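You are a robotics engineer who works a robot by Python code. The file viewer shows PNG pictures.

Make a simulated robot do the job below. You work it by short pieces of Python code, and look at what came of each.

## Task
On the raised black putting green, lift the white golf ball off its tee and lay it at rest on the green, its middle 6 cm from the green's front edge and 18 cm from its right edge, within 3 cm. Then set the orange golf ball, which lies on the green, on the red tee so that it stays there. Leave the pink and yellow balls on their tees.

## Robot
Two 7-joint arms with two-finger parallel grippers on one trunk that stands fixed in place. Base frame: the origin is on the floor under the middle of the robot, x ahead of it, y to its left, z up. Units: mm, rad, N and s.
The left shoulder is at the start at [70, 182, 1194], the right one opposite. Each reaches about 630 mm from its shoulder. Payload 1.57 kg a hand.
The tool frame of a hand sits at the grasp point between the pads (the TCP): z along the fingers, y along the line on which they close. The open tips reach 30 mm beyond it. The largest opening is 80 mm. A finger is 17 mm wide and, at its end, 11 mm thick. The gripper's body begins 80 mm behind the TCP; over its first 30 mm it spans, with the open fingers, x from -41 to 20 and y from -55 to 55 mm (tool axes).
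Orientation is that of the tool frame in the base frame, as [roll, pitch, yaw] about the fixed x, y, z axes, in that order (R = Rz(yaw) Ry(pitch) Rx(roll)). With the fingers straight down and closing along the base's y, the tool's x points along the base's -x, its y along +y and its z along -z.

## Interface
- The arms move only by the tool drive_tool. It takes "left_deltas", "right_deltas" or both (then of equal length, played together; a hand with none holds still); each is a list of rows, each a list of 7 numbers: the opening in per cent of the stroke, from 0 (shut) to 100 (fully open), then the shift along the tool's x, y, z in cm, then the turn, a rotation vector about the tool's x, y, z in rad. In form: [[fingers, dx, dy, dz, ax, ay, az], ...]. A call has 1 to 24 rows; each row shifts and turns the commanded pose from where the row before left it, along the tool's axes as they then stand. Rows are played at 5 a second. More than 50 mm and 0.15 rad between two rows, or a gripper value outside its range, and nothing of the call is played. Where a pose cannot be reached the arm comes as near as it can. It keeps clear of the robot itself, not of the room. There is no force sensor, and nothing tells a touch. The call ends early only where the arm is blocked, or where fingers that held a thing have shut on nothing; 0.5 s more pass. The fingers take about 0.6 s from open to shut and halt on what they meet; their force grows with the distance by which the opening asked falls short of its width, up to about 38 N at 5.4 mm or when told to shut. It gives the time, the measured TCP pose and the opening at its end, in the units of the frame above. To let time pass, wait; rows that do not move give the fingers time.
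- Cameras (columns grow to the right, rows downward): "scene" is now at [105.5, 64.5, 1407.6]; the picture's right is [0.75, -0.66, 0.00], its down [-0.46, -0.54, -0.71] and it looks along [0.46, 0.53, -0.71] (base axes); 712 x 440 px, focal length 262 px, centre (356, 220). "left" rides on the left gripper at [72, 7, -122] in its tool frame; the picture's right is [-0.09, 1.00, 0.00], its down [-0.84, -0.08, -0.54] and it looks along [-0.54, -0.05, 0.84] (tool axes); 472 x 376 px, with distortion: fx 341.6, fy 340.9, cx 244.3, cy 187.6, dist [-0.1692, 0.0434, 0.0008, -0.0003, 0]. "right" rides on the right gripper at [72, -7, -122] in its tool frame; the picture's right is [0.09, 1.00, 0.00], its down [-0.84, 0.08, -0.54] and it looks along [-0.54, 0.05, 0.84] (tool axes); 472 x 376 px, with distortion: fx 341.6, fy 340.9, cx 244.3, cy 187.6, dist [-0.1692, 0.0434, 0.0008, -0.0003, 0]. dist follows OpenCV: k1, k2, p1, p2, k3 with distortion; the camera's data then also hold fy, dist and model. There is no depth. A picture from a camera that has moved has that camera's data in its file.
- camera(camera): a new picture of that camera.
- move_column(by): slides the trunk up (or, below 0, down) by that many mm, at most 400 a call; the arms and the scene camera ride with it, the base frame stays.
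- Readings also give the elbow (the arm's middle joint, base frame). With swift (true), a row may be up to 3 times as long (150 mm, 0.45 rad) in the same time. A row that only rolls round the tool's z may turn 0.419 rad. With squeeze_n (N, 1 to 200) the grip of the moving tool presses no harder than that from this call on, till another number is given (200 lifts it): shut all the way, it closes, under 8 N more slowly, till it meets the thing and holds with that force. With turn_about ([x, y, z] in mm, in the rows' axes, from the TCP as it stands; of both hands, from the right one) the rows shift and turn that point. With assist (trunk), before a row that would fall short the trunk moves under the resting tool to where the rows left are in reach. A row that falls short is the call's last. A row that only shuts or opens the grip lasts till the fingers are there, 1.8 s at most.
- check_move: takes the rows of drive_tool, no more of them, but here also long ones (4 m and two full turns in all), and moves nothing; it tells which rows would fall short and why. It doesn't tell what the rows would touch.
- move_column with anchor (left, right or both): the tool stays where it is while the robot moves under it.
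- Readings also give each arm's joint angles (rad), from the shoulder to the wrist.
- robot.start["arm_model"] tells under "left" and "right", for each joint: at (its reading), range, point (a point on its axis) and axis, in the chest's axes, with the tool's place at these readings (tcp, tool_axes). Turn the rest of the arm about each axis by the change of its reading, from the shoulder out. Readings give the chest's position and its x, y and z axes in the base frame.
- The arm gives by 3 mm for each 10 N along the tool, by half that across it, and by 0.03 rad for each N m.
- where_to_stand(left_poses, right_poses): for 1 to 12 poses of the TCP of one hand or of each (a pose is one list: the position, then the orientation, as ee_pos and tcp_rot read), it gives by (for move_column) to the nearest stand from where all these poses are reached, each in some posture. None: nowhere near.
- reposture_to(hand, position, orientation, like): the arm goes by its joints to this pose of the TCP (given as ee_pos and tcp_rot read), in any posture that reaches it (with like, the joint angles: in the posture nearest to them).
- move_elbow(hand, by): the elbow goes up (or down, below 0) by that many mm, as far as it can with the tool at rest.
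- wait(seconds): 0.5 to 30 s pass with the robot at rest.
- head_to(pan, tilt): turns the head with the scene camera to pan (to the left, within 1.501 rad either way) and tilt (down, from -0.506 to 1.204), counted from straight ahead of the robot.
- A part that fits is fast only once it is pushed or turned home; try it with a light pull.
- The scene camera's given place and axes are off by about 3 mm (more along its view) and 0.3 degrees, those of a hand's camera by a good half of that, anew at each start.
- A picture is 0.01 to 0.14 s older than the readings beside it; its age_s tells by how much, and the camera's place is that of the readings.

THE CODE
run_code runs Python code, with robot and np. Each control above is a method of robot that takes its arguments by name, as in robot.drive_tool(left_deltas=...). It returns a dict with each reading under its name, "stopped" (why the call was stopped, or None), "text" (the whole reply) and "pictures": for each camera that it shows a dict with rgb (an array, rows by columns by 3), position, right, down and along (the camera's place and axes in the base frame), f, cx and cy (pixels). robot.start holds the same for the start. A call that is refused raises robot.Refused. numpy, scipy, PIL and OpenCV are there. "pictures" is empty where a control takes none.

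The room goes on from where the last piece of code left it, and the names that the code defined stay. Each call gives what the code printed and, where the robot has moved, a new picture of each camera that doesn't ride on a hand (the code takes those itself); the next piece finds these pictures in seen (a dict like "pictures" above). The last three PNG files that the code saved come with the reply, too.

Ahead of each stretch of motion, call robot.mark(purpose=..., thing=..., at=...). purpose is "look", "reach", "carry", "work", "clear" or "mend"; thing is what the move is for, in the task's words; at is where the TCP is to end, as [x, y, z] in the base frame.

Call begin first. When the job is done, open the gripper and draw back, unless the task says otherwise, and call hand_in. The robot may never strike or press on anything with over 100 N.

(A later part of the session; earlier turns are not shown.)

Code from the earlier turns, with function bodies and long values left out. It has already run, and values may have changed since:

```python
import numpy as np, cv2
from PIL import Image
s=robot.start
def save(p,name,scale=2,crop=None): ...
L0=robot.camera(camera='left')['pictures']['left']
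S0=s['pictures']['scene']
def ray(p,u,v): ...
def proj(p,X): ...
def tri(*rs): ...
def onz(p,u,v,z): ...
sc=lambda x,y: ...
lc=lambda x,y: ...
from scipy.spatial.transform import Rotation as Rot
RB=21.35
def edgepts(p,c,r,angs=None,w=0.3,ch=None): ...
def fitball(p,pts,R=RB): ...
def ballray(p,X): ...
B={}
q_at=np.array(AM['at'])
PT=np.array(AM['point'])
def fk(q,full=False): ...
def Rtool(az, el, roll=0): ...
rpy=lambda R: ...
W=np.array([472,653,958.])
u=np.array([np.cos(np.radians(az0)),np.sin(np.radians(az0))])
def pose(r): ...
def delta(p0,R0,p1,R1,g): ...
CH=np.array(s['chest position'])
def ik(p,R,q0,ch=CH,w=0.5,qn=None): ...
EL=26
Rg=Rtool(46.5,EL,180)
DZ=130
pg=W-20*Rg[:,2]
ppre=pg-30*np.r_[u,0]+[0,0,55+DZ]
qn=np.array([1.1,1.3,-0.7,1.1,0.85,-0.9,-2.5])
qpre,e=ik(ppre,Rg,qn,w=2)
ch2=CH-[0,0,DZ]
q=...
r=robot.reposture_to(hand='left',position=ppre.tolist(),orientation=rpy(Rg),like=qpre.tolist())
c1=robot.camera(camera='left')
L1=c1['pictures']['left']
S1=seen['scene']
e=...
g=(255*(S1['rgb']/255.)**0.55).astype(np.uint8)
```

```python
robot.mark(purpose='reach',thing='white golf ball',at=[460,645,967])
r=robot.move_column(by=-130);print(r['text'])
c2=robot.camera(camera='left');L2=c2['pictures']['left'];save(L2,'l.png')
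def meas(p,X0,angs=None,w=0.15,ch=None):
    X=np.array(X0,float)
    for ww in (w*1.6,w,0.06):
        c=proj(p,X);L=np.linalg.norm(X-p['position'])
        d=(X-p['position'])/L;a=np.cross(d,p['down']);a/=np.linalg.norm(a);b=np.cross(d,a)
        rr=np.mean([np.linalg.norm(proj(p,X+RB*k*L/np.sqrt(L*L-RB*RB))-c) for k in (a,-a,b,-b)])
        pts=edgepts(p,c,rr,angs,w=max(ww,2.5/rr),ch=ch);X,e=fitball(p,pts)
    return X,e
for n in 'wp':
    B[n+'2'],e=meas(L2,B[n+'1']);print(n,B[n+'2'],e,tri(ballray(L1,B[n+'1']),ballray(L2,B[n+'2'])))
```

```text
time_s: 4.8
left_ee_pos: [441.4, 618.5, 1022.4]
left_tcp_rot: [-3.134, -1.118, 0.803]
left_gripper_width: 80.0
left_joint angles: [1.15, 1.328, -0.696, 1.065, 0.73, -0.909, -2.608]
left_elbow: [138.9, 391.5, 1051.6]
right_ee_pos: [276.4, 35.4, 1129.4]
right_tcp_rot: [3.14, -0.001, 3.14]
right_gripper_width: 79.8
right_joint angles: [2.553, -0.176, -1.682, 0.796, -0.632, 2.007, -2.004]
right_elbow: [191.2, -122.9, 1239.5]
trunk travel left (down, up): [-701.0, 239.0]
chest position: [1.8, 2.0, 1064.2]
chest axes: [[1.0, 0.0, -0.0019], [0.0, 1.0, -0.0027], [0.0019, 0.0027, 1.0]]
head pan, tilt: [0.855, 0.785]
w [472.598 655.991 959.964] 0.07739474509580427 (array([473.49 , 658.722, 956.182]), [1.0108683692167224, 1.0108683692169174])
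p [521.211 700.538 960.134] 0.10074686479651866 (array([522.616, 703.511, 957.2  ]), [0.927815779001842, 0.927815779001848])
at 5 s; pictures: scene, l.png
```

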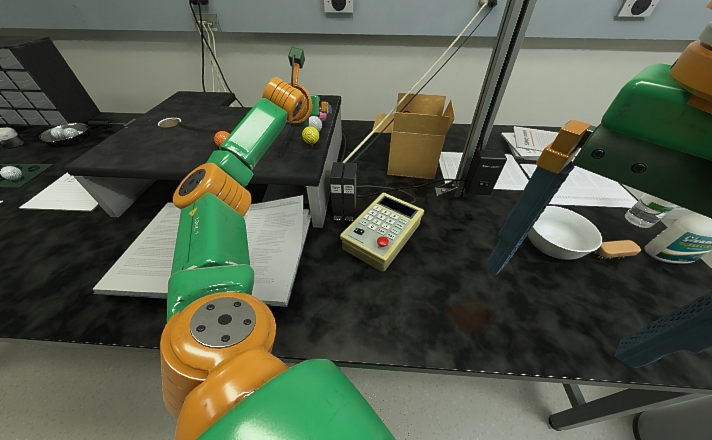

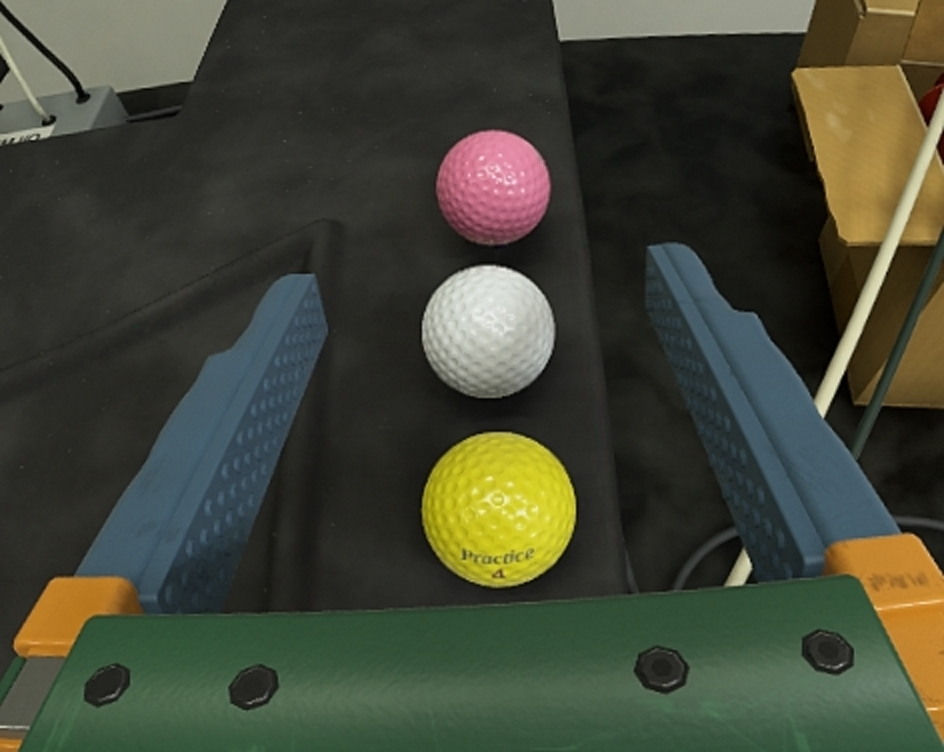

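```python
S2=seen['scene']
p2,R2=pose(c2) if 'left_ee_pos' in c2 else pose(r)
for t in [(8.5,-40,30),(-8.5,-40,30),(8.5,40,30),(-8.5,40,30),(0,0,20)]:
    print(t,(proj(L2,p2+R2@np.array(t))+.5)*2-.5)
B['y2'],e=meas(L2,B['y1']);print(B['y2'],e, B['w2']-B['y2'],B['p2']-B['w2'])
im=cv2.resize(L2['rgb'],None,fx=5,fy=5,interpolation=cv2.INTER_CUBIC)
im=(255*(im/255.)**0.6).astype(np.uint8)
for sy in (-40,40):
    P=np.array([(proj(L2,p2+R2@np.array(t))+.5)*5-.5 for t in [(8.5,sy,-30),(8.5,sy,30),(-8.5,sy,30),(-8.5,sy,-30)]]).round().astype(np.int32)
    cv2.polylines(im,[P],False,(255,0,0),1)
Image.fromarray(im[520:1250,480:1960]).save('l.png')
g=(255*(S2['rgb']/255.)**0.55).astype(np.uint8)
save(g,'s2.png',9,(200,90,360,200))
W=B['w2'].copy()
shp=np.array(r['chest position'])+np.array(r['chest axes']).T@PT[1]
for el in (23,24,25,26):
    Rg=Rtool(47,el,180);pg=W-20*Rg[:,2]
    print(el,Rg.T@(B['y2']-pg),np.linalg.norm(pg-210*Rg[:,2]-shp),robot.check_move(left_deltas=[delta(p2,R2,pg,Rg,100)])['text'])
print(np.linalg.norm(p2-210*R2[:,2]-shp), np.linalg.norm(np.subtract(*fk(r['left_joint angles'],True)[2][[5,1]])))
```

```text
(8.5, -40, 30) [319.906 271.512]
(-8.5, -40, 30) [334.131 331.983]
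(8.5, 40, 30) [650.639 243.416]
(-8.5, 40, 30) [648.87  306.608]
(0, 0, 20) [486.533 306.999]
[431.681 612.102 959.966] 0.06813752664024485 [40.917 43.889 -0.001] [48.612 44.548  0.169]
23 [-23.444   0.007 -35.234] 411.22890982295945 every row is in reach
24 [-24.404   0.007 -34.817] 412.71568574646005 every row is in reach
25 [-25.357   0.007 -34.382] 414.30032338823287 every row is in reach
26 [-26.303   0.007 -33.932] 415.98122454282714 every row is in reach
388.4475730704038 384.63319296237546
at 5 s; pictures: scene, l.png, s2.png
```

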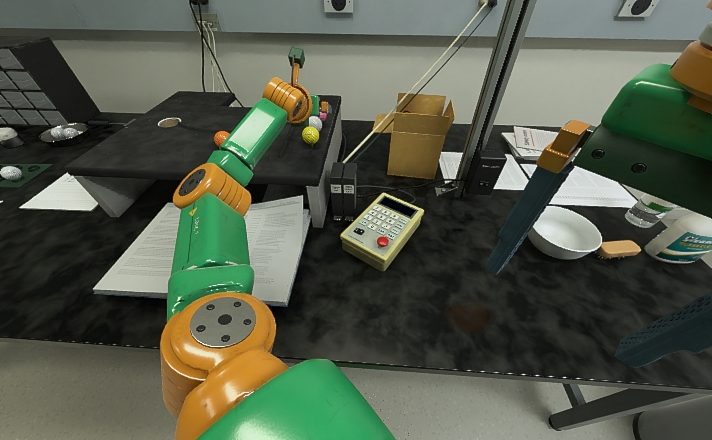

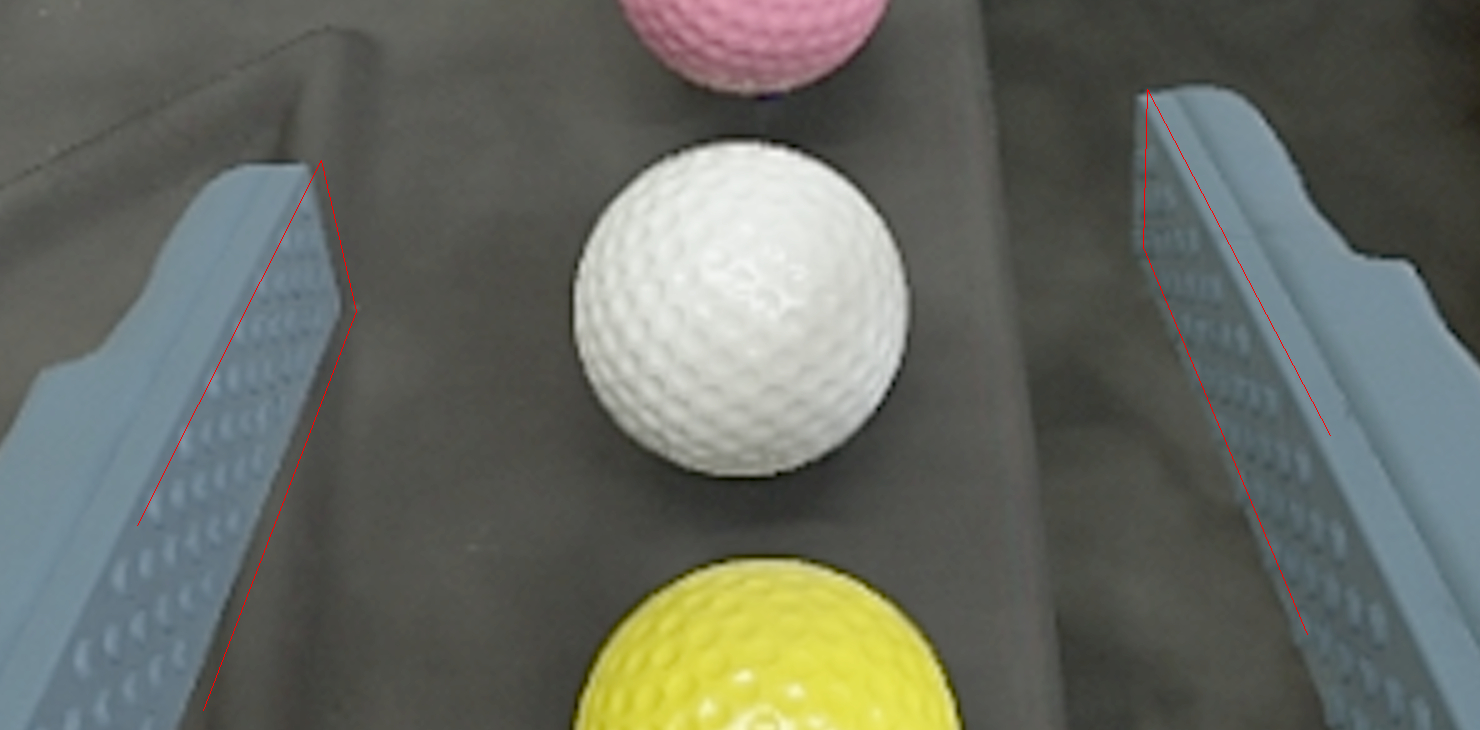

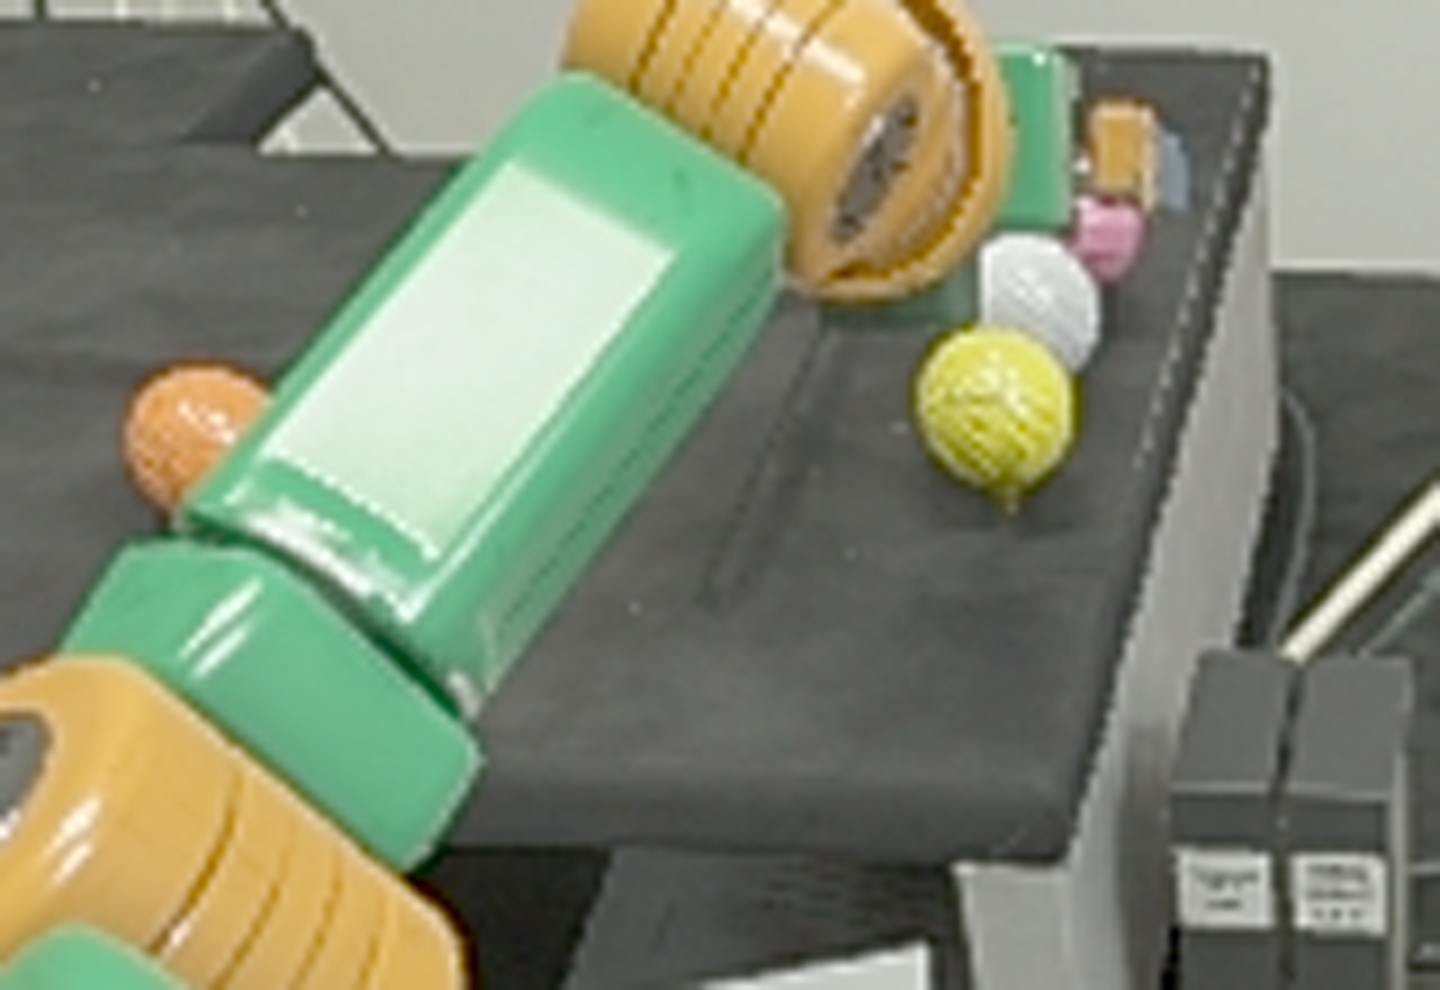

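```python
from scipy.spatial.transform import Slerp
def ease(n): 
    t=np.arange(1,n+1)/n;return t*t*(3-2*t)
def torows(p,R,poses):
    out=[]
    for p1,R1,g in poses:
        out.append(delta(p,R,p1,R1,g));p,R=p1,R1
    return out
def line(p,R,p1,R1,n,g0,g1):
    sl=Slerp([0,1],Rot.from_matrix([R,R1]))
    return [(p+(p1-p)*t,sl(t).as_matrix(),g0+(g1-g0)*t) for t in ease(n)]
def show(r):
    for k in ('stopped','time_s','left_ee_pos','left_tcp_rot','left_gripper_width','left_joint angles','left_elbow','chest position'): print(k,r.get(k),end='; ')
    print()
def look():
    c=robot.camera(camera='left');L=c['pictures']['left'];save(L,'l.png')
    p,R=pose(c) if 'left_ee_pos' in c else pose(r)
    return L,p,R
bt=np.array([-1.5,-1.2,20])
Rg=Rtool(47,25,180);pg=W-Rg@bt
robot.mark(purpose='reach',thing='white golf ball',at=pg.round().tolist())
r=robot.drive_tool(left_deltas=torows(p2,R2,line(p2,R2,pg,Rg,7,100,78)));show(r);print(pg,rpy(Rg))
L3,p3,R3=look()
B['w3'],e=meas(L3,W);print(B['w3'],e,R3.T@(B['w3']-p3))
B['p3'],e=meas(L3,B['p2'],np.r_[130:410:5]);print(B['p3'],e)
B['y3'],e=meas(L3,B['y2'],np.r_[160:380:5]);print(B['y3'],e,R3.T@(B['y3']-p3))
```

```text
stopped None; time_s 6.8; left_ee_pos [462.3, 642.9, 967.5]; left_tcp_rot [3.13, -1.13, 0.832]; left_gripper_width 63.2; left_joint angles [1.168, 1.138, -0.716, 0.668, 0.714, -0.641, -2.733]; left_elbow [173.5, 374.9, 1040.2]; chest position [2.0, 2.0, 1064.2]; 
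[461.546 642.379 969.776] [3.141592653589793, -1.134464013796314, 0.8203047484373349]
[472.45  657.473 959.821] 0.09217870350779019 [ 0.568 -2.532 19.174]
[521.236 702.023 959.91 ] 0.0676297440323472
[431.533 613.793 959.422] 0.0753158921522208 [-25.327  -2.742 -34.787]
at 7 s; pictures: scene, l.png
```

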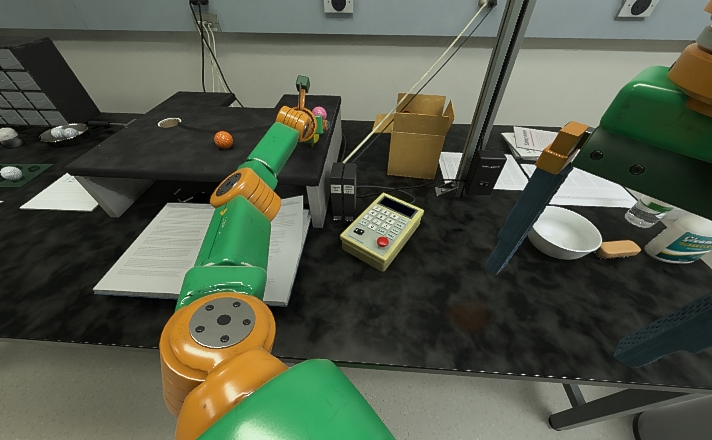

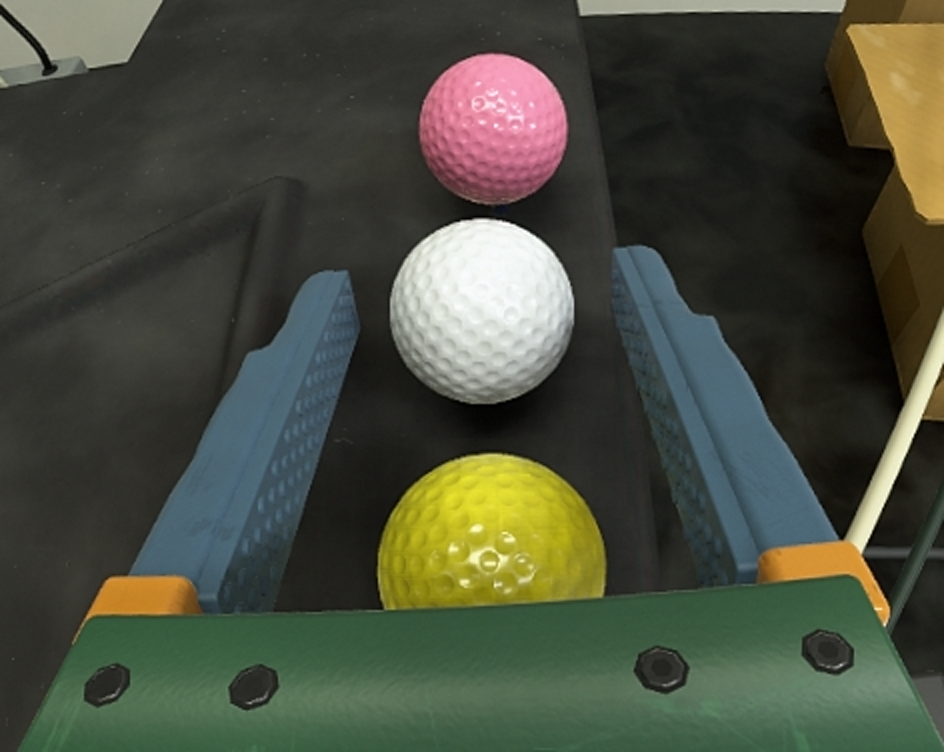

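```python
def camR(p): return np.c_[p['right'],p['down'],p['along']]
ms=[]
for L,(p,R) in [(L0,pose(s)),(L2,(p2,R2)),(L3,(p3,R3))]:
    print(R.T@(L['position']-p),(R.T@camR(L)).T.ravel());ms.append(R.T@camR(L))
print('left_ee_pos' in c2, c2['text'])
MR=Rot.from_matrix(np.array([[-0.092,0.996,0],[-0.838,-0.078,-0.54],[-0.538,-0.05,0.842]]).T).as_matrix();Mt=np.array([72,7,-122.])
def toolcam(L):
    d=dict(L);d['position']=Mt.copy();d['right'],d['down'],d['along']=MR.T;return d
TL=toolcam(L2)
obs=[((8.5,-40,30),(308,166)),((-8.5,-40,30),(342,311)),((8.5,40,30),(1138,96)),((-8.5,40,30),(1134,251))]
for t,q in obs: print((proj(TL,t)+.5)*5-.5-[480,520],q)
def intool(L,X): return MR@(camR(L).T@(X-L['position']))+Mt
for n in ('w3','y3','p3'): print(n,intool(L3,B[n]))
```

```text
[  71.98     7.814 -122.405] [-0.094  0.996 -0.001 -0.837 -0.079 -0.541 -0.539 -0.05   0.841]
[  72.015    7.257 -121.531] [-0.091  0.996  0.    -0.837 -0.077 -0.542 -0.54  -0.05   0.84 ]
[  73.494    6.149 -122.122] [-0.093  0.996  0.001 -0.836 -0.077 -0.543 -0.54  -0.051  0.84 ]
False taken
[324.196 162.396] (308, 166)
[359.566 313.308] (342, 311)
[1148.87    91.621] (1138, 96)
[1144.606  249.28 ] (1134, 251)
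w3 [-0.518 -1.483 19.515]
y3 [-26.569  -1.746 -34.373]
p3 [27.805  3.953 78.958]
at 7 s; pictures: none, as the robot has not moved
```

```python
pc,Rc=pg.copy(),Rg.copy()
ref={n:intool(L3,B[n+'3']) for n in 'wyp'}
r=robot.drive_tool(left_deltas=[[0,0,0,0,0,0,0]],squeeze_n=12);show(r)
L4,p4,R4=look()
for n,a in (('w',np.r_[30:150:4,210:330:4]),('p',np.r_[130:410:5]),('y',np.r_[225:315:3])):
    B[n+'4'],e=meas(L4,B[n+'3'],a);print(n,B[n+'4'],e,intool(L4,B[n+'4']))
```

```text
stopped None; time_s 8.9; left_ee_pos [462.6, 643.4, 967.4]; left_tcp_rot [3.13, -1.13, 0.832]; left_gripper_width 41.4; left_joint angles [1.173, 1.134, -0.716, 0.66, 0.716, -0.637, -2.74]; left_elbow [173.7, 373.4, 1039.0]; chest position [2.1, 2.1, 1064.2]; 
w [472.88  658.131 960.458] 0.07800119927383302 [ 0.237 -1.519 19.382]
p [521.201 701.826 960.118] 0.08877069980273802 [27.769  4.138 78.158]
y [431.659 613.843 959.283] 0.06237534087138727 [-26.796  -1.578 -34.762]
at 9 s; pictures: scene, l.png
```

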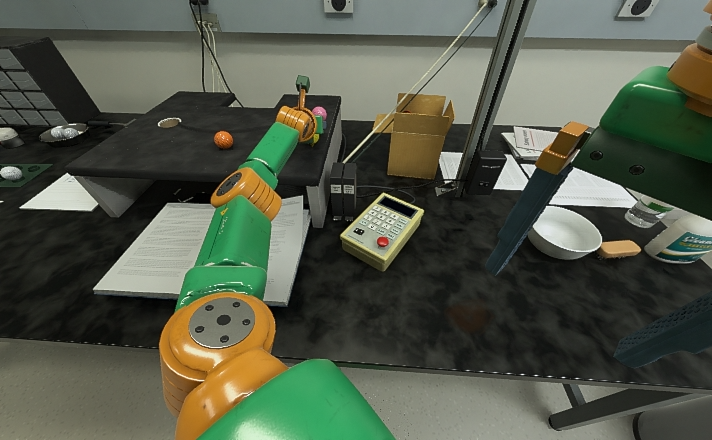

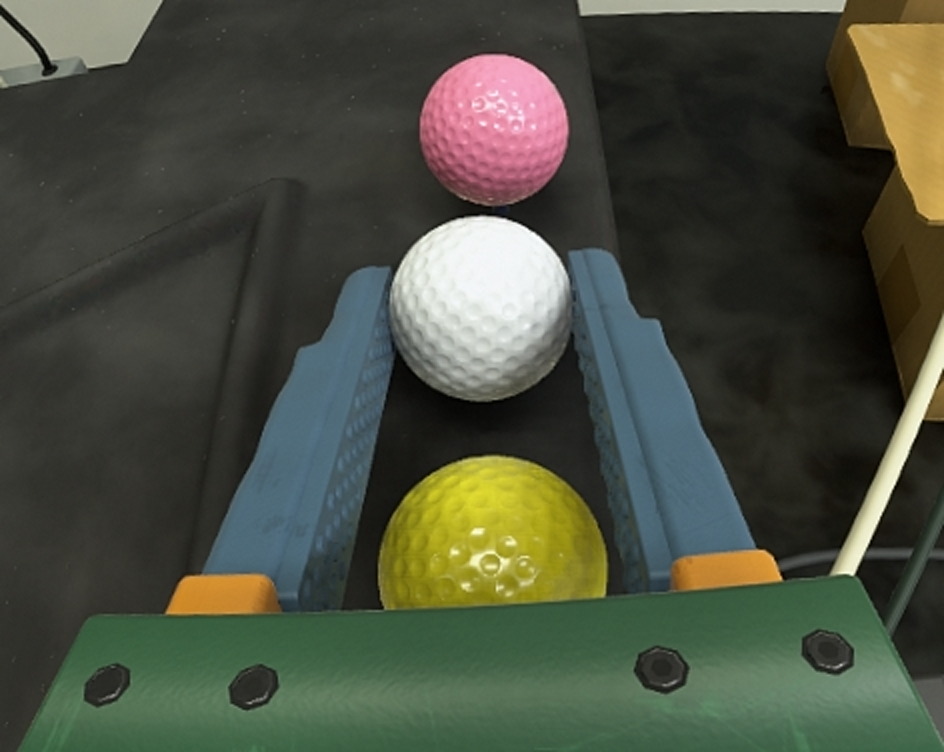

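```python
from scipy.interpolate import BSpline
S4=seen['scene'];grasp_read=(p4.copy(),R4.copy(),r['left_joint angles'])
Xo,e=meas(S4,B['oS']);print('orange',Xo,e,tri(ballray(S0,B['oS']),ballray(S4,Xo)))
def curve(ctrl,Ra,Rb,n,off,g0=0,g1=0,r0=0.15,r1=0.95):
    ctrl=np.array(ctrl,float);k=min(3,len(ctrl)-1);m=len(ctrl)
    sp=BSpline(np.r_[[0]*k,np.linspace(0,1,m-k+1),[1]*k],ctrl,k)
    tt=np.linspace(0,1,1000);P=sp(tt);sl=np.r_[0,np.cumsum(np.linalg.norm(np.diff(P,axis=0),axis=1))]
    S=Slerp([0,1],Rot.from_matrix([Ra,Rb]));out=[]
    for f in ease(n):
        X=sp(np.interp(f*sl[-1],sl,tt));a=np.clip((f-r0)/(r1-r0),0,1);R=S(a).as_matrix()
        out.append((X-R@off,R,g0+(g1-g0)*a))
    return out
off=np.array([0,0,19.5])
TG=np.array([275.2,659.8,946])
Rp=Rtool(67,42,180)
X0=pc+Rc@off
ps=curve([X0,X0+[0,0,30],X0+[-4,0,62],X0+[-70,5,66],TG+[15,0,75],TG+[0,0,25]],Rc,Rp,16,off,r0=0.25)
for p,R,g in ps: print(p+R@off, round(np.linalg.norm(p+R@off-B['y3']),1), round(np.linalg.norm(p-210*R[:,2]-shp),1))
rows=torows(pc,Rc,ps);ck=robot.check_move(left_deltas=rows)['text'];print(ck)
if ck.startswith('every'):
    robot.mark(purpose='carry',thing='white golf ball',at=(TG-Rp@off).round().tolist())
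    r=robot.drive_tool(left_deltas=rows);show(r);pc,Rc=ps[-1][:2];print(pc,rpy(Rc))
    L5,p5,R5=look()
```

```text
orange [255.877 753.042 948.004] 0.08251546514633647 (array([256.687, 758.268, 945.529]), [0.3188635622299342, 0.31886356223002427])
[473.592 655.305 964.531] 59.3 414.8
[473.469 655.307 972.997] 60.6 414.8
[472.735 655.331 986.13 ] 64.3 414.7
[ 469.374  655.504 1002.812] 71.1 413.9
[ 456.792  656.334 1017.994] 76.7 408.4
[ 435.281  657.679 1024.086] 78.2 400.7
[ 411.258  658.709 1025.47 ] 82.4 392.8
[ 386.39   659.343 1025.238] 91.9 385.3
[ 361.543  659.66  1024.065] 105.7 378.6
[ 337.681  659.8   1020.814] 121.2 372.7
[ 316.098  659.842 1014.447] 135.9 367.6
[ 298.491  659.836 1004.676] 147.9 363.4
[286.293 659.816 992.818] 156.0 360.6
[279.347 659.804 981.673] 160.5 358.8
[276.118 659.8   973.852] 162.7 356.1
[275.2 659.8 971. ] 163.4 355.2
every row is in reach
stopped None; time_s 13.2; left_ee_pos [267.8, 645.1, 982.3]; left_tcp_rot [-3.141, -0.836, 1.169]; left_gripper_width 41.4; left_joint angles [1.059, 1.885, -0.99, 1.41, 1.096, -1.087, -2.271]; left_elbow [34.2, 396.1, 1097.1]; chest position [0.8, 3.2, 1064.5]; 
[269.538 646.461 984.048] [3.141592653589793, -0.837758040957278, 1.1693705988362009]
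at 13 s; pictures: scene, l.png
```

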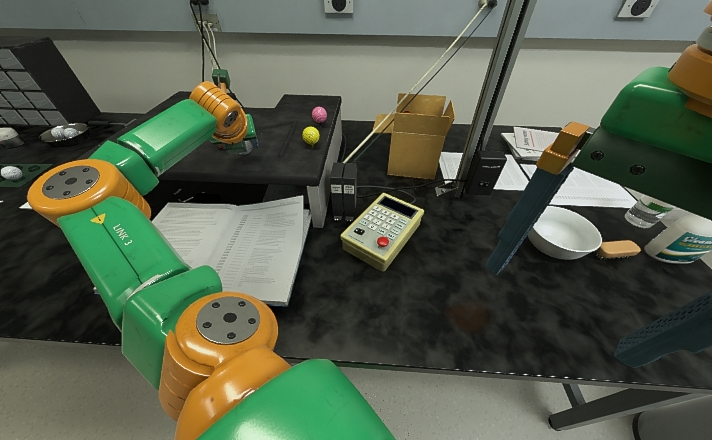

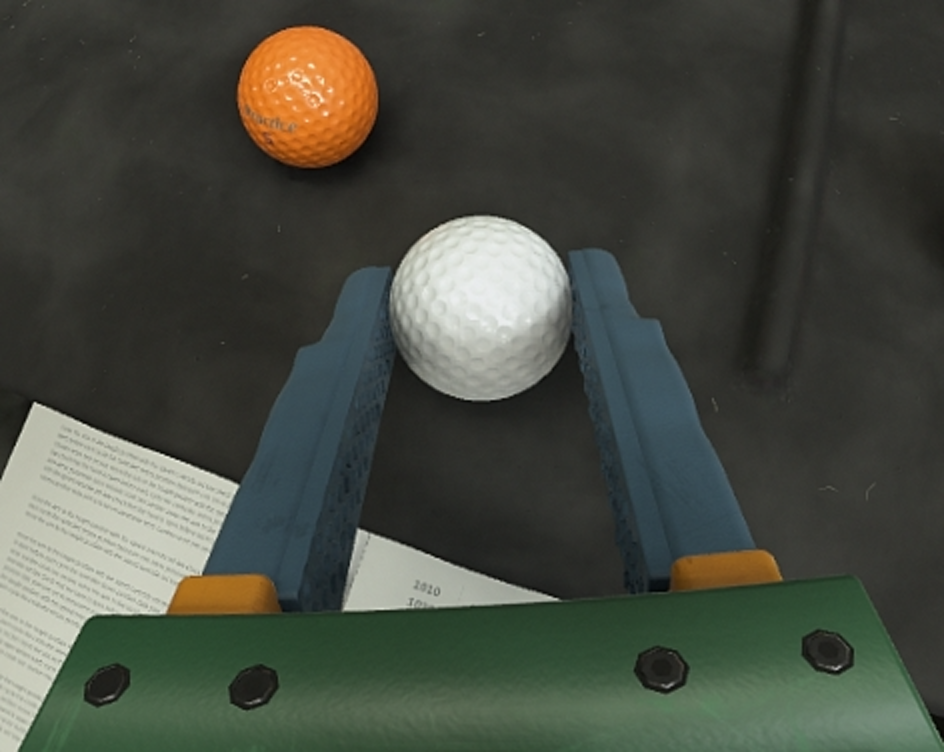

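```python
S5=seen['scene']
B['o5'],e=meas(L5,[256.7,758.3,945.5]);print(B['o5'],e,tri(ballray(L5,B['o5']),ballray(S0,B['oS']),ballray(S4,Xo)))
HELD=np.r_[30:150:4,210:330:4]
B['w5'],e=meas(L5,p5+R5@off,HELD);print(B['w5'],e,intool(L5,B['w5']))
for z in (924,918,910):
    print(z,[(lambda X:(X,X[0]+X[1]))(onz(L5,*lc(*q),z)) for q in [(36,403),(235,483),(360,530),(560,598)]])
g=(255*(S5['rgb']/255.)**0.55).astype(np.uint8)
save(g,'s2.png',14,(280,95,360,165))
save((255*(L5['rgb']/255.)**0.55).astype(np.uint8),'l.png')
```

```text
[257.537 754.124 949.501] 0.06042551602239654 (array([256.988, 758.274, 945.349]), [0.6351327745412377, 0.6220873727035572, 0.1356718166055354])
[271.766 658.303 970.122] 0.080229220135557 [ 0.173 -1.508 19.64 ]
924 [(array([130.764, 717.013, 924.   ]), np.float64(847.777631813512)), (array([186.513, 660.928, 924.   ]), np.float64(847.4419655257285)), (array([215.613, 631.613, 924.   ]), np.float64(847.2258272103919)), (array([257.904, 589.718, 924.   ]), np.float64(847.622247994462))]
918 [(array([126.852, 720.537, 918.   ]), np.float64(847.3882528463196)), (array([184.321, 662.722, 918.   ]), np.float64(847.0422318144399)), (array([214.318, 632.502, 918.   ]), np.float64(846.8194259932318)), (array([257.914, 589.314, 918.   ]), np.float64(847.2280756960906))]
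910 [(array([121.635, 725.234, 910.   ]), np.float64(846.8690808900631)), (array([181.397, 665.113, 910.   ]), np.float64(846.5092535327219)), (array([212.591, 633.687, 910.   ]), np.float64(846.2775577036849)), (array([257.926, 588.776, 910.   ]), np.float64(846.7025126315956))]
at 13 s; pictures: s2.png, l.png
```

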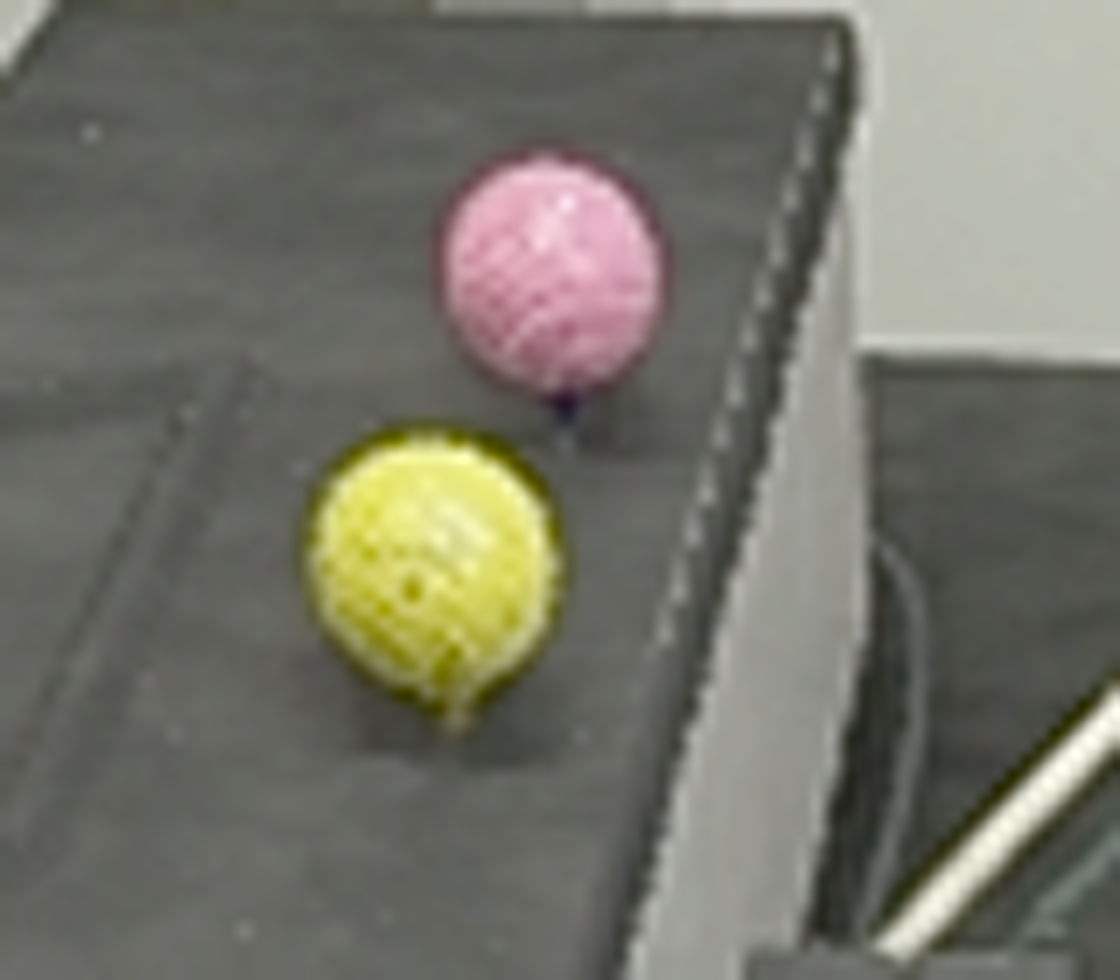

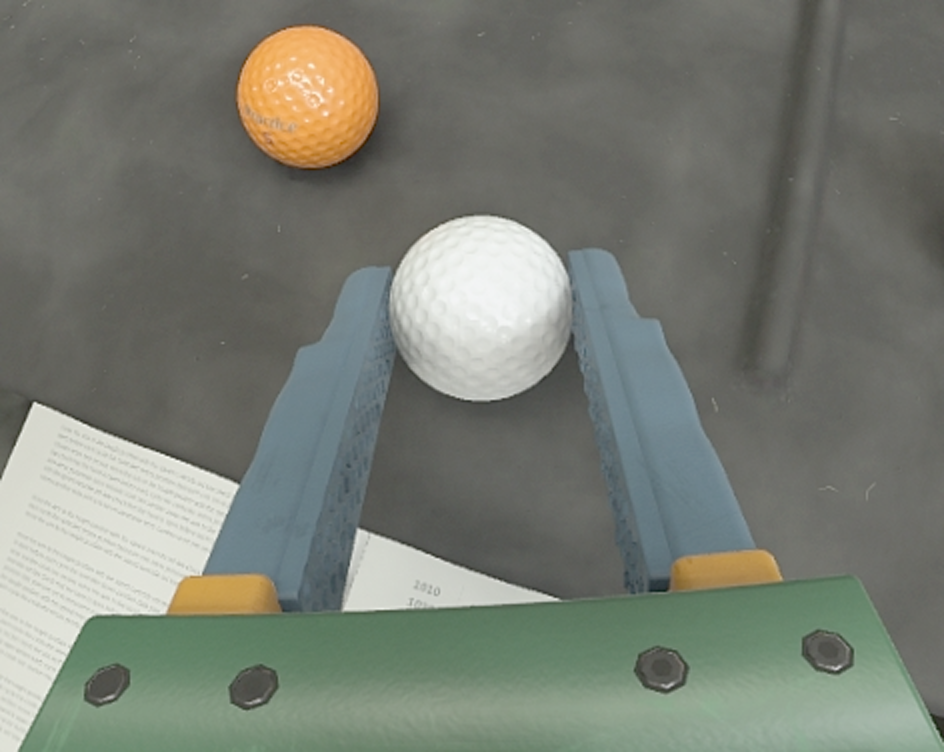

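```python
pd=pc+np.array([1.5,0,-21.3])
robot.mark(purpose='carry',thing='white golf ball',at=pd.round().tolist())
r=robot.drive_tool(left_deltas=torows(pc,Rc,line(pc,Rc,pd,Rc,5,0,0)));show(r);pc=pd
L6,p6,R6=look()
B['o6'],e=meas(L6,B['o5']);B['w6'],e2=meas(L6,p6+R6@off,HELD);print(B['o6'],e,B['w6'],e2,intool(L6,B['w6']))
```

```text
stopped None; time_s 14.5; left_ee_pos [269.1, 645.3, 962.5]; left_tcp_rot [-3.141, -0.836, 1.171]; left_gripper_width 41.4; left_joint angles [1.045, 1.89, -1.079, 1.431, 1.082, -1.007, -2.199]; left_elbow [32.8, 395.4, 1097.8]; chest position [0.8, 3.2, 1064.5]; 
[257.4   754.396 948.827] 0.05904040715963354 [272.647 658.014 948.911] 0.08877591867982784 [ 0.188 -1.534 19.678]
at 14 s; pictures: scene, l.png
```

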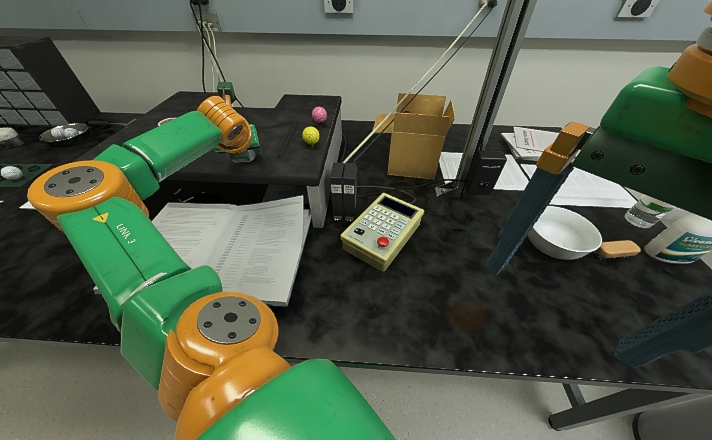

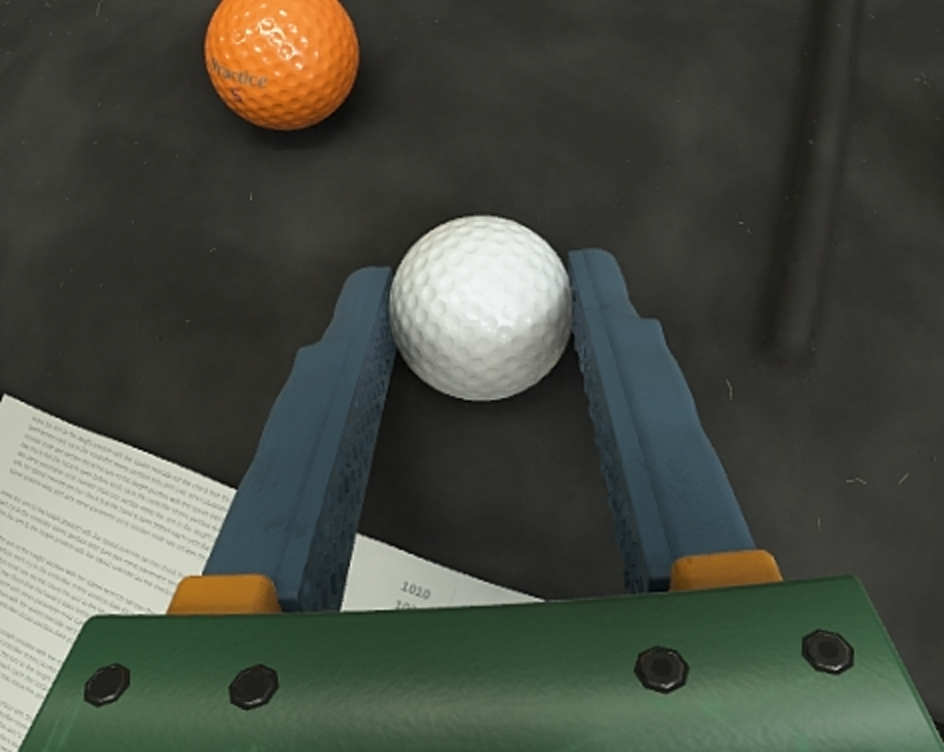

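```python
robot.mark(purpose='clear',thing='white golf ball',at=pc.round().tolist())
r=robot.drive_tool(left_deltas=[[58,0,0,0,0,0,0],[80,0,0,0,0,0,0]]);show(r)
L7,p7,R7=look()
B['w7'],e=meas(L7,B['w6']);print(B['w7'],e,intool(L7,B['w7']))
L7b,_,_=look()
X,e=meas(L7b,B['w7']);print(X,e,intool(L7b,X))
B['o7'],e=meas(L7b,B['o6']);print(B['o7'])
```

```text
stopped None; time_s 15.4; left_ee_pos [269.6, 645.0, 962.7]; left_tcp_rot [-3.138, -0.833, 1.169]; left_gripper_width 64.1; left_joint angles [1.045, 1.885, -1.072, 1.426, 1.084, -1.014, -2.204]; left_elbow [32.1, 397.5, 1098.2]; chest position [0.7, 3.1, 1064.5]; 
[272.487 659.144 948.487] 0.09932858570343628 [ 0.267 -2.194 20.115]
[272.486 659.146 948.485] 0.10212421718698361 [ 0.266 -2.195 20.117]
[257.196 755.027 948.721]
at 15 s; pictures: scene, l.png
```

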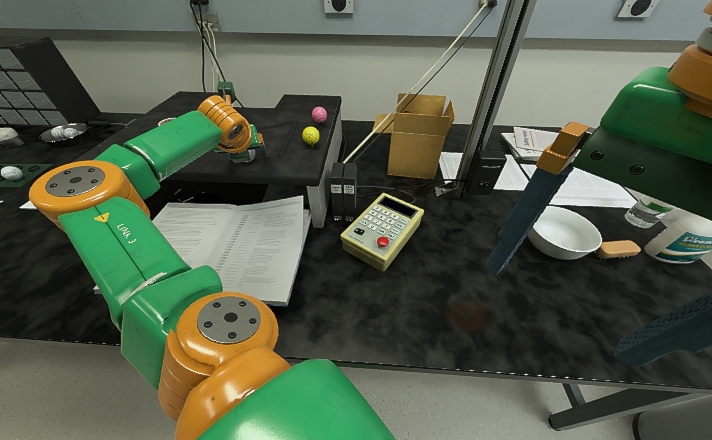

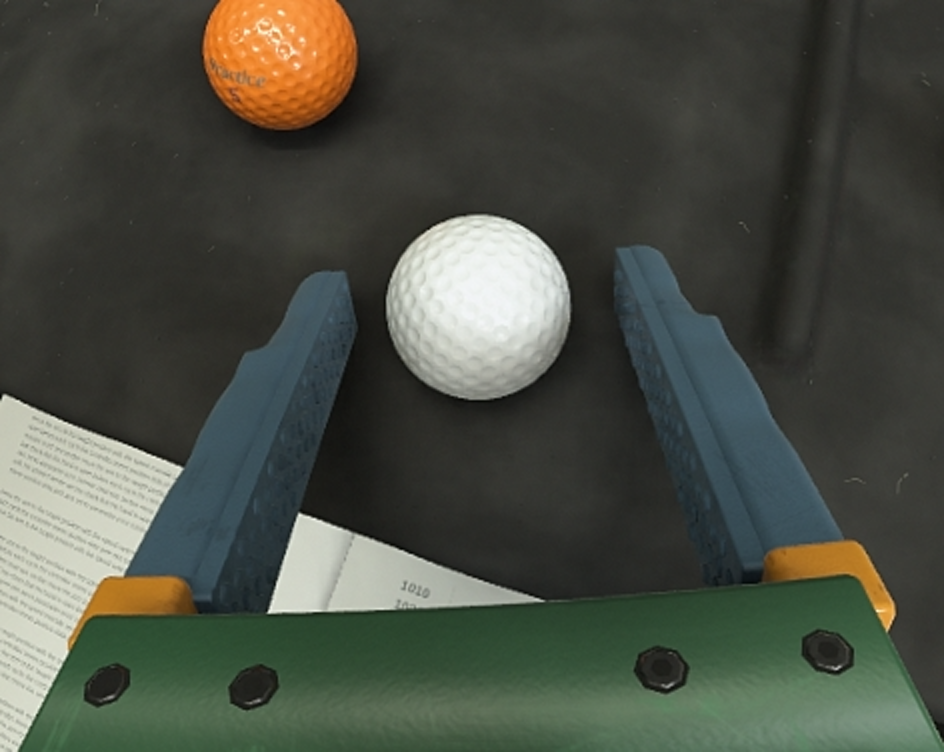

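```python
def boxd(b,lo,hi): return np.linalg.norm(np.maximum(0,np.maximum(np.array(lo)-b,b-np.array(hi))))
def clear(p,R,w,X):
    b=R.T@(X-p);h=w/2
    return round(min(boxd(b,[-11,h,-80],[11,h+18,30]),boxd(b,[-11,-h-18,-80],[11,-h,30]),boxd(b,[-41,-55,-200],[20,55,-80]))-RB,1)
Ro=Rtool(66,33.5,180);Oc=B['o7']+[2.5,-1,1.5];X0=pc+Rc@off;Wc=B['w7']+[3,1,1]
ps=curve([X0,X0+[0,0,30],X0+[0,3,58],Oc+[-5,-25,58],Oc+[-3,-8,28],Oc],Rc,Ro,14,off,80,80)
for p,R,g in ps: print(p+R@off,clear(p,R,64,Wc),clear(p,R,64,Oc),round(np.linalg.norm(p-210*R[:,2]-shp),1))
rows=torows(pc,Rc,ps);ck=robot.check_move(left_deltas=rows)['text'];print(ck)
if ck.startswith('every') and min(min(clear(p,R,64,Wc),clear(p,R,64,Oc)) for p,R,g in ps)>6:
    robot.mark(purpose='reach',thing='orange golf ball',at=ps[-1][0].round().tolist())
    r=robot.drive_tool(left_deltas=rows);show(r);pc,Rc=ps[-1][:2];print(pc,rpy(Rc))
    L8,p8,R8=look()
    B['o8'],e=meas(L8,B['o7']);print(B['o8'],e,intool(L8,B['o8']))
```

```text
[276.7   659.804 952.177] 9.4 43.7 353.1
[276.695 659.868 959.113] 9.4 44.3 354.0
[276.638 660.243 969.758] 10.1 46.5 356.0
[276.273 661.897 983.264] 15.7 50.5 358.2
[274.403 668.6   997.259] 22.2 54.0 363.3
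[ 269.809  683.3   1004.728] 26.9 49.8 373.2
[ 264.527  700.487 1006.02 ] 32.6 40.2 383.9
[ 259.906  717.57  1002.594] 38.0 30.5 394.2
[257.271 732.183 993.89 ] 38.1 21.4 402.5
[257.025 741.883 981.44 ] 32.5 13.8 407.3
[257.83  747.716 969.168] 25.0 10.3 409.6
[258.763 751.3   959.182] 18.1 10.4 411.1
[259.444 753.34  952.588] 13.7 10.6 412.8
[259.696 754.027 950.221] 12.2 10.6 413.4
every row is in reach
stopped None; time_s 19.2; left_ee_pos [251.8, 737.6, 959.4]; left_tcp_rot [3.13, -0.982, 1.169]; left_gripper_width 64.1; left_joint angles [1.037, 1.674, -1.077, 0.752, 1.29, -0.641, -2.717]; left_elbow [75.5, 402.3, 1072.7]; chest position [1.1, 3.3, 1064.3]; 
[253.082 739.172 960.984] [3.141592653589793, -0.9861110273767963, 1.1519173063162578]
[258.379 754.998 949.741] 0.0900416436024809 [ 1.476 -1.184 21.744]
at 19 s; pictures: scene, l.png
```

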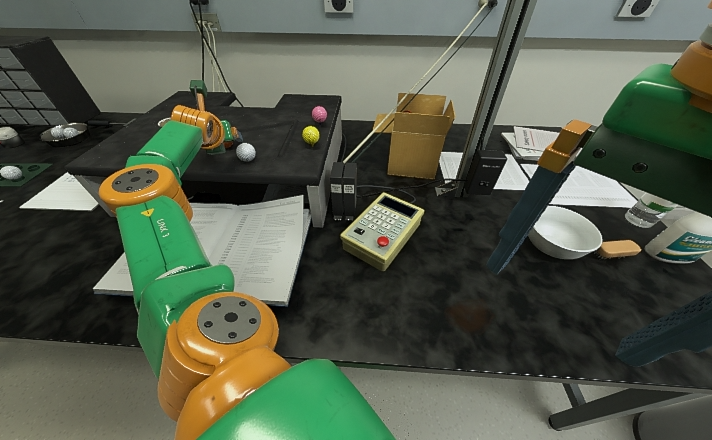

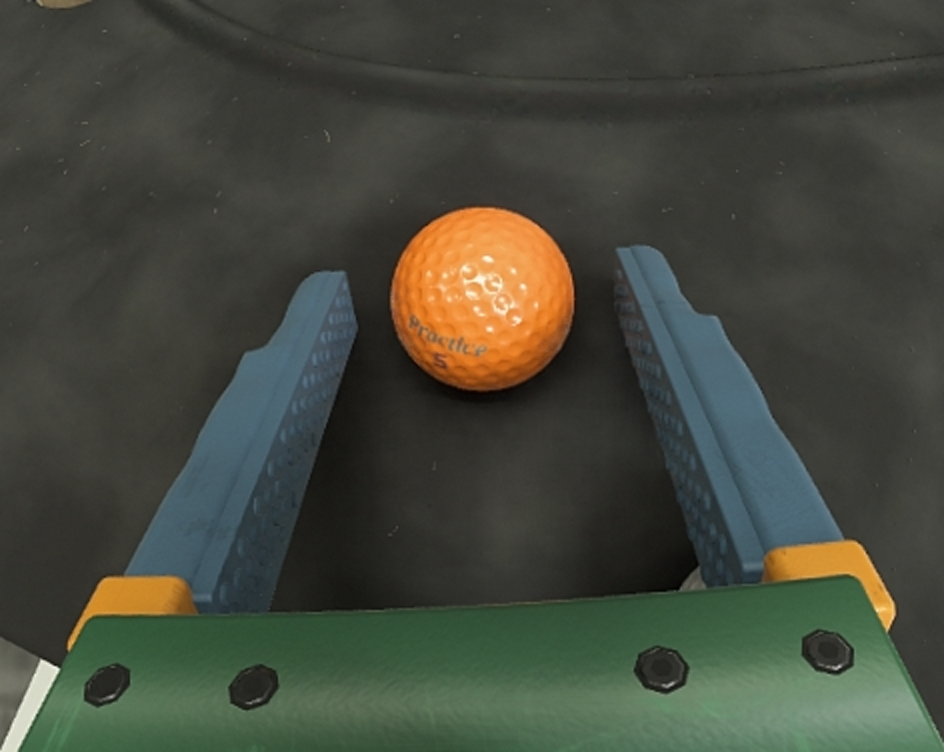

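```python
d=np.array([1.8,0,1.7])
robot.mark(purpose='reach',thing='orange golf ball',at=(pc+Rc@d).round().tolist())
r=robot.drive_tool(left_deltas=[[70,*(d/10),0,0,0],[0,0,0,0,0,0,0]],squeeze_n=12);show(r);pc=pc+Rc@d
L9,p9,R9=look()
B['o9'],e=meas(L9,B['o8'],HELD);print(B['o9'],e,intool(L9,B['o9']))
```

```text
stopped None; time_s 21.6; left_ee_pos [254.1, 739.6, 959.9]; left_tcp_rot [3.139, -0.982, 1.157]; left_gripper_width 41.5; left_joint angles [1.051, 1.646, -1.042, 0.705, 1.278, -0.654, -2.766]; left_elbow [77.4, 399.3, 1072.1]; chest position [1.2, 3.4, 1064.3]; 
[258.219 755.687 949.61 ] 0.10964109895495566 [ 0.085 -1.518 20.511]
at 22 s; pictures: scene, l.png
```

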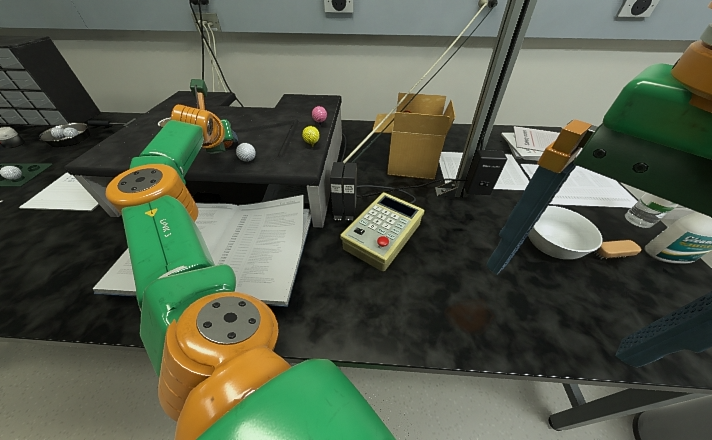

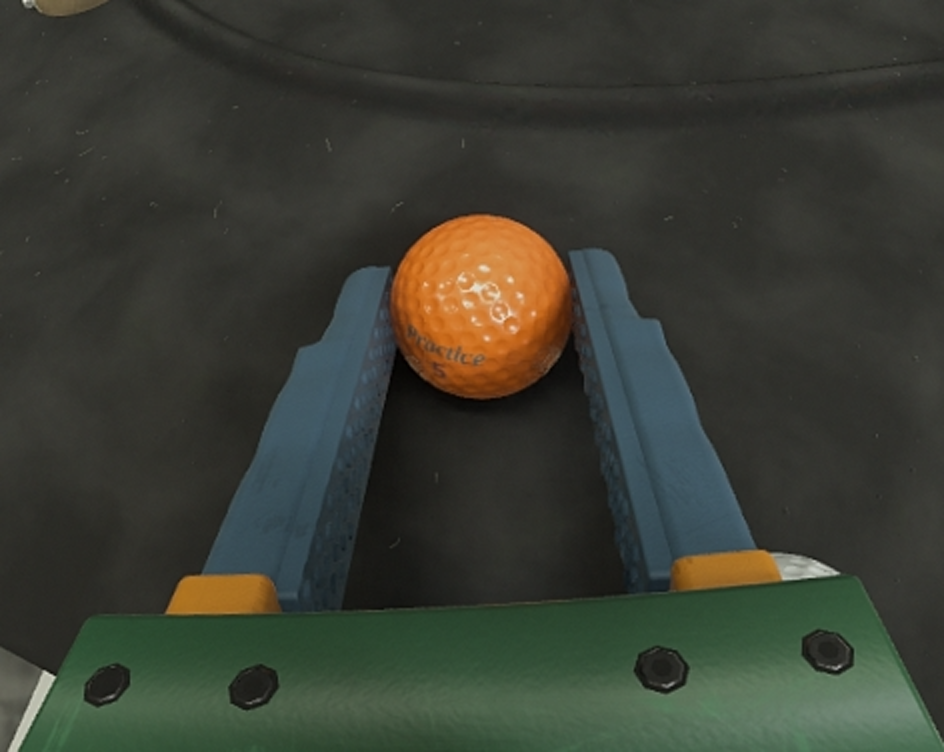

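```python
offo=np.array([0,0,20.5])
seat=pg+Rg@np.array([-0.5,0,19.5])   # white ball's seat in commanded coordinates
X0=pc+Rc@offo;top=seat+[0,0,45]
ps=curve([X0,X0+[0,-1,28],X0+[2,-10,62],[350,708,1022],top+[-28,2,22],top],Rc,Rg,17,offo,r0=0.15,r1=0.85)
for p,R,g in ps:
    X=p+R@offo
    print(X,[clear(p,R,42,Y) for Y in (Wc,B['y3'],B['p3'])],[round(np.linalg.norm(X-Y)-2*RB) for Y in (B['y3'],B['p3'])],round(np.linalg.norm(p-210*R[:,2]-shp),1))
rows=torows(pc,Rc,ps);ck=robot.check_move(left_deltas=rows)['text'];print(ck)
if ck.startswith('every') and min(clear(p,R,42,Y) for p,R,g in ps for Y in (Wc,B['y3'],B['p3']))>6:
    robot.mark(purpose='carry',thing='orange golf ball',at=(seat-Rg@offo).round().tolist())
    r=robot.drive_tool(left_deltas=rows);show(r);pc,Rc=ps[-1][:2];print(pc,rpy(Rc))
    L10,p10,R10=look()
    B['o10'],e=meas(L10,p10+R10@offo,np.r_[30:150:4,200:235:4,305:335:4]);print(B['o10'],e,intool(L10,B['o10']))
    B['y10'],e=meas(L10,B['y3'],np.r_[215:325:3]);print(B['y10'],e)
```

```text
[261.02  756.877 953.059] [np.float64(13.2), np.float64(144.1), np.float64(203.6)] [180, 223] 415.8
[261.104 756.386 961.07 ] [np.float64(19.6), np.float64(145.2), np.float64(203.4)] [180, 223] 415.8
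[261.716 754.988 973.504] [np.float64(30.6), np.float64(146.7), np.float64(203.2)] [179, 223] 415.5
[264.716 751.425 989.113] [np.float64(44.8), np.float64(147.4), np.float64(201.2)] [176, 220] 414.6
[ 274.789  744.071 1003.726] [np.float64(54.1), np.float64(145.2), np.float64(192.5)] [166, 211] 411.5
[ 292.414  734.546 1012.281] [np.float64(60.0), np.float64(129.8), np.float64(176.1)] [149, 194] 408.0
[ 313.205  724.36  1016.882] [np.float64(66.0), np.float64(110.5), np.float64(156.8)] [129, 174] 405.0
[ 335.251  713.685 1019.705] [np.float64(66.8), np.float64(90.5), np.float64(137.0)] [109, 153] 402.5
[ 357.605  702.667 1021.747] [np.float64(66.9), np.float64(71.8), np.float64(118.3)] [89, 132] 400.8
[ 379.583  691.604 1023.365] [np.float64(65.4), np.float64(56.4), np.float64(101.9)] [71, 113] 399.9
[ 400.74   681.133 1024.087] [np.float64(67.1), np.float64(46.0), np.float64(88.7)] [56, 95] 400.0
[ 420.563  671.895 1023.397] [np.float64(71.4), np.float64(41.6), np.float64(78.7)] [44, 80] 401.3
[ 438.375  664.464 1020.985] [np.float64(77.0), np.float64(41.1), np.float64(71.5)] [37, 67] 403.8
[ 453.313  659.283 1016.918] [np.float64(84.3), np.float64(40.4), np.float64(63.9)] [34, 56] 407.7
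[ 464.452  656.431 1011.978] [np.float64(89.4), np.float64(40.1), np.float64(57.4)] [33, 47] 411.6
[ 471.196  655.357 1007.773] [np.float64(92.1), np.float64(39.3), np.float64(53.1)] [32, 41] 414.5
[ 473.455  655.15  1006.082] [np.float64(92.9), np.float64(37.8), np.float64(51.6)] [32, 39] 415.6
every row is in reach
stopped None; time_s 25.8; left_ee_pos [459.1, 639.9, 1015.1]; left_tcp_rot [3.137, -1.133, 0.828]; left_gripper_width 41.5; left_joint angles [1.33, 1.148, -0.723, 0.707, 0.689, -0.784, -2.803]; left_elbow [173.1, 373.7, 1054.5]; chest position [2.9, 3.1, 1063.9]; 
[ 460.784  641.562 1014.746] [3.141592653589793, -1.1344640137963138, 0.8203047484373349]
[ 470.857  654.957 1005.448] 0.10244062061420696 [ 0.096 -1.489 20.612]
[430.596 613.408 959.428] 0.06954328152330752
at 26 s; pictures: scene, l.png
```

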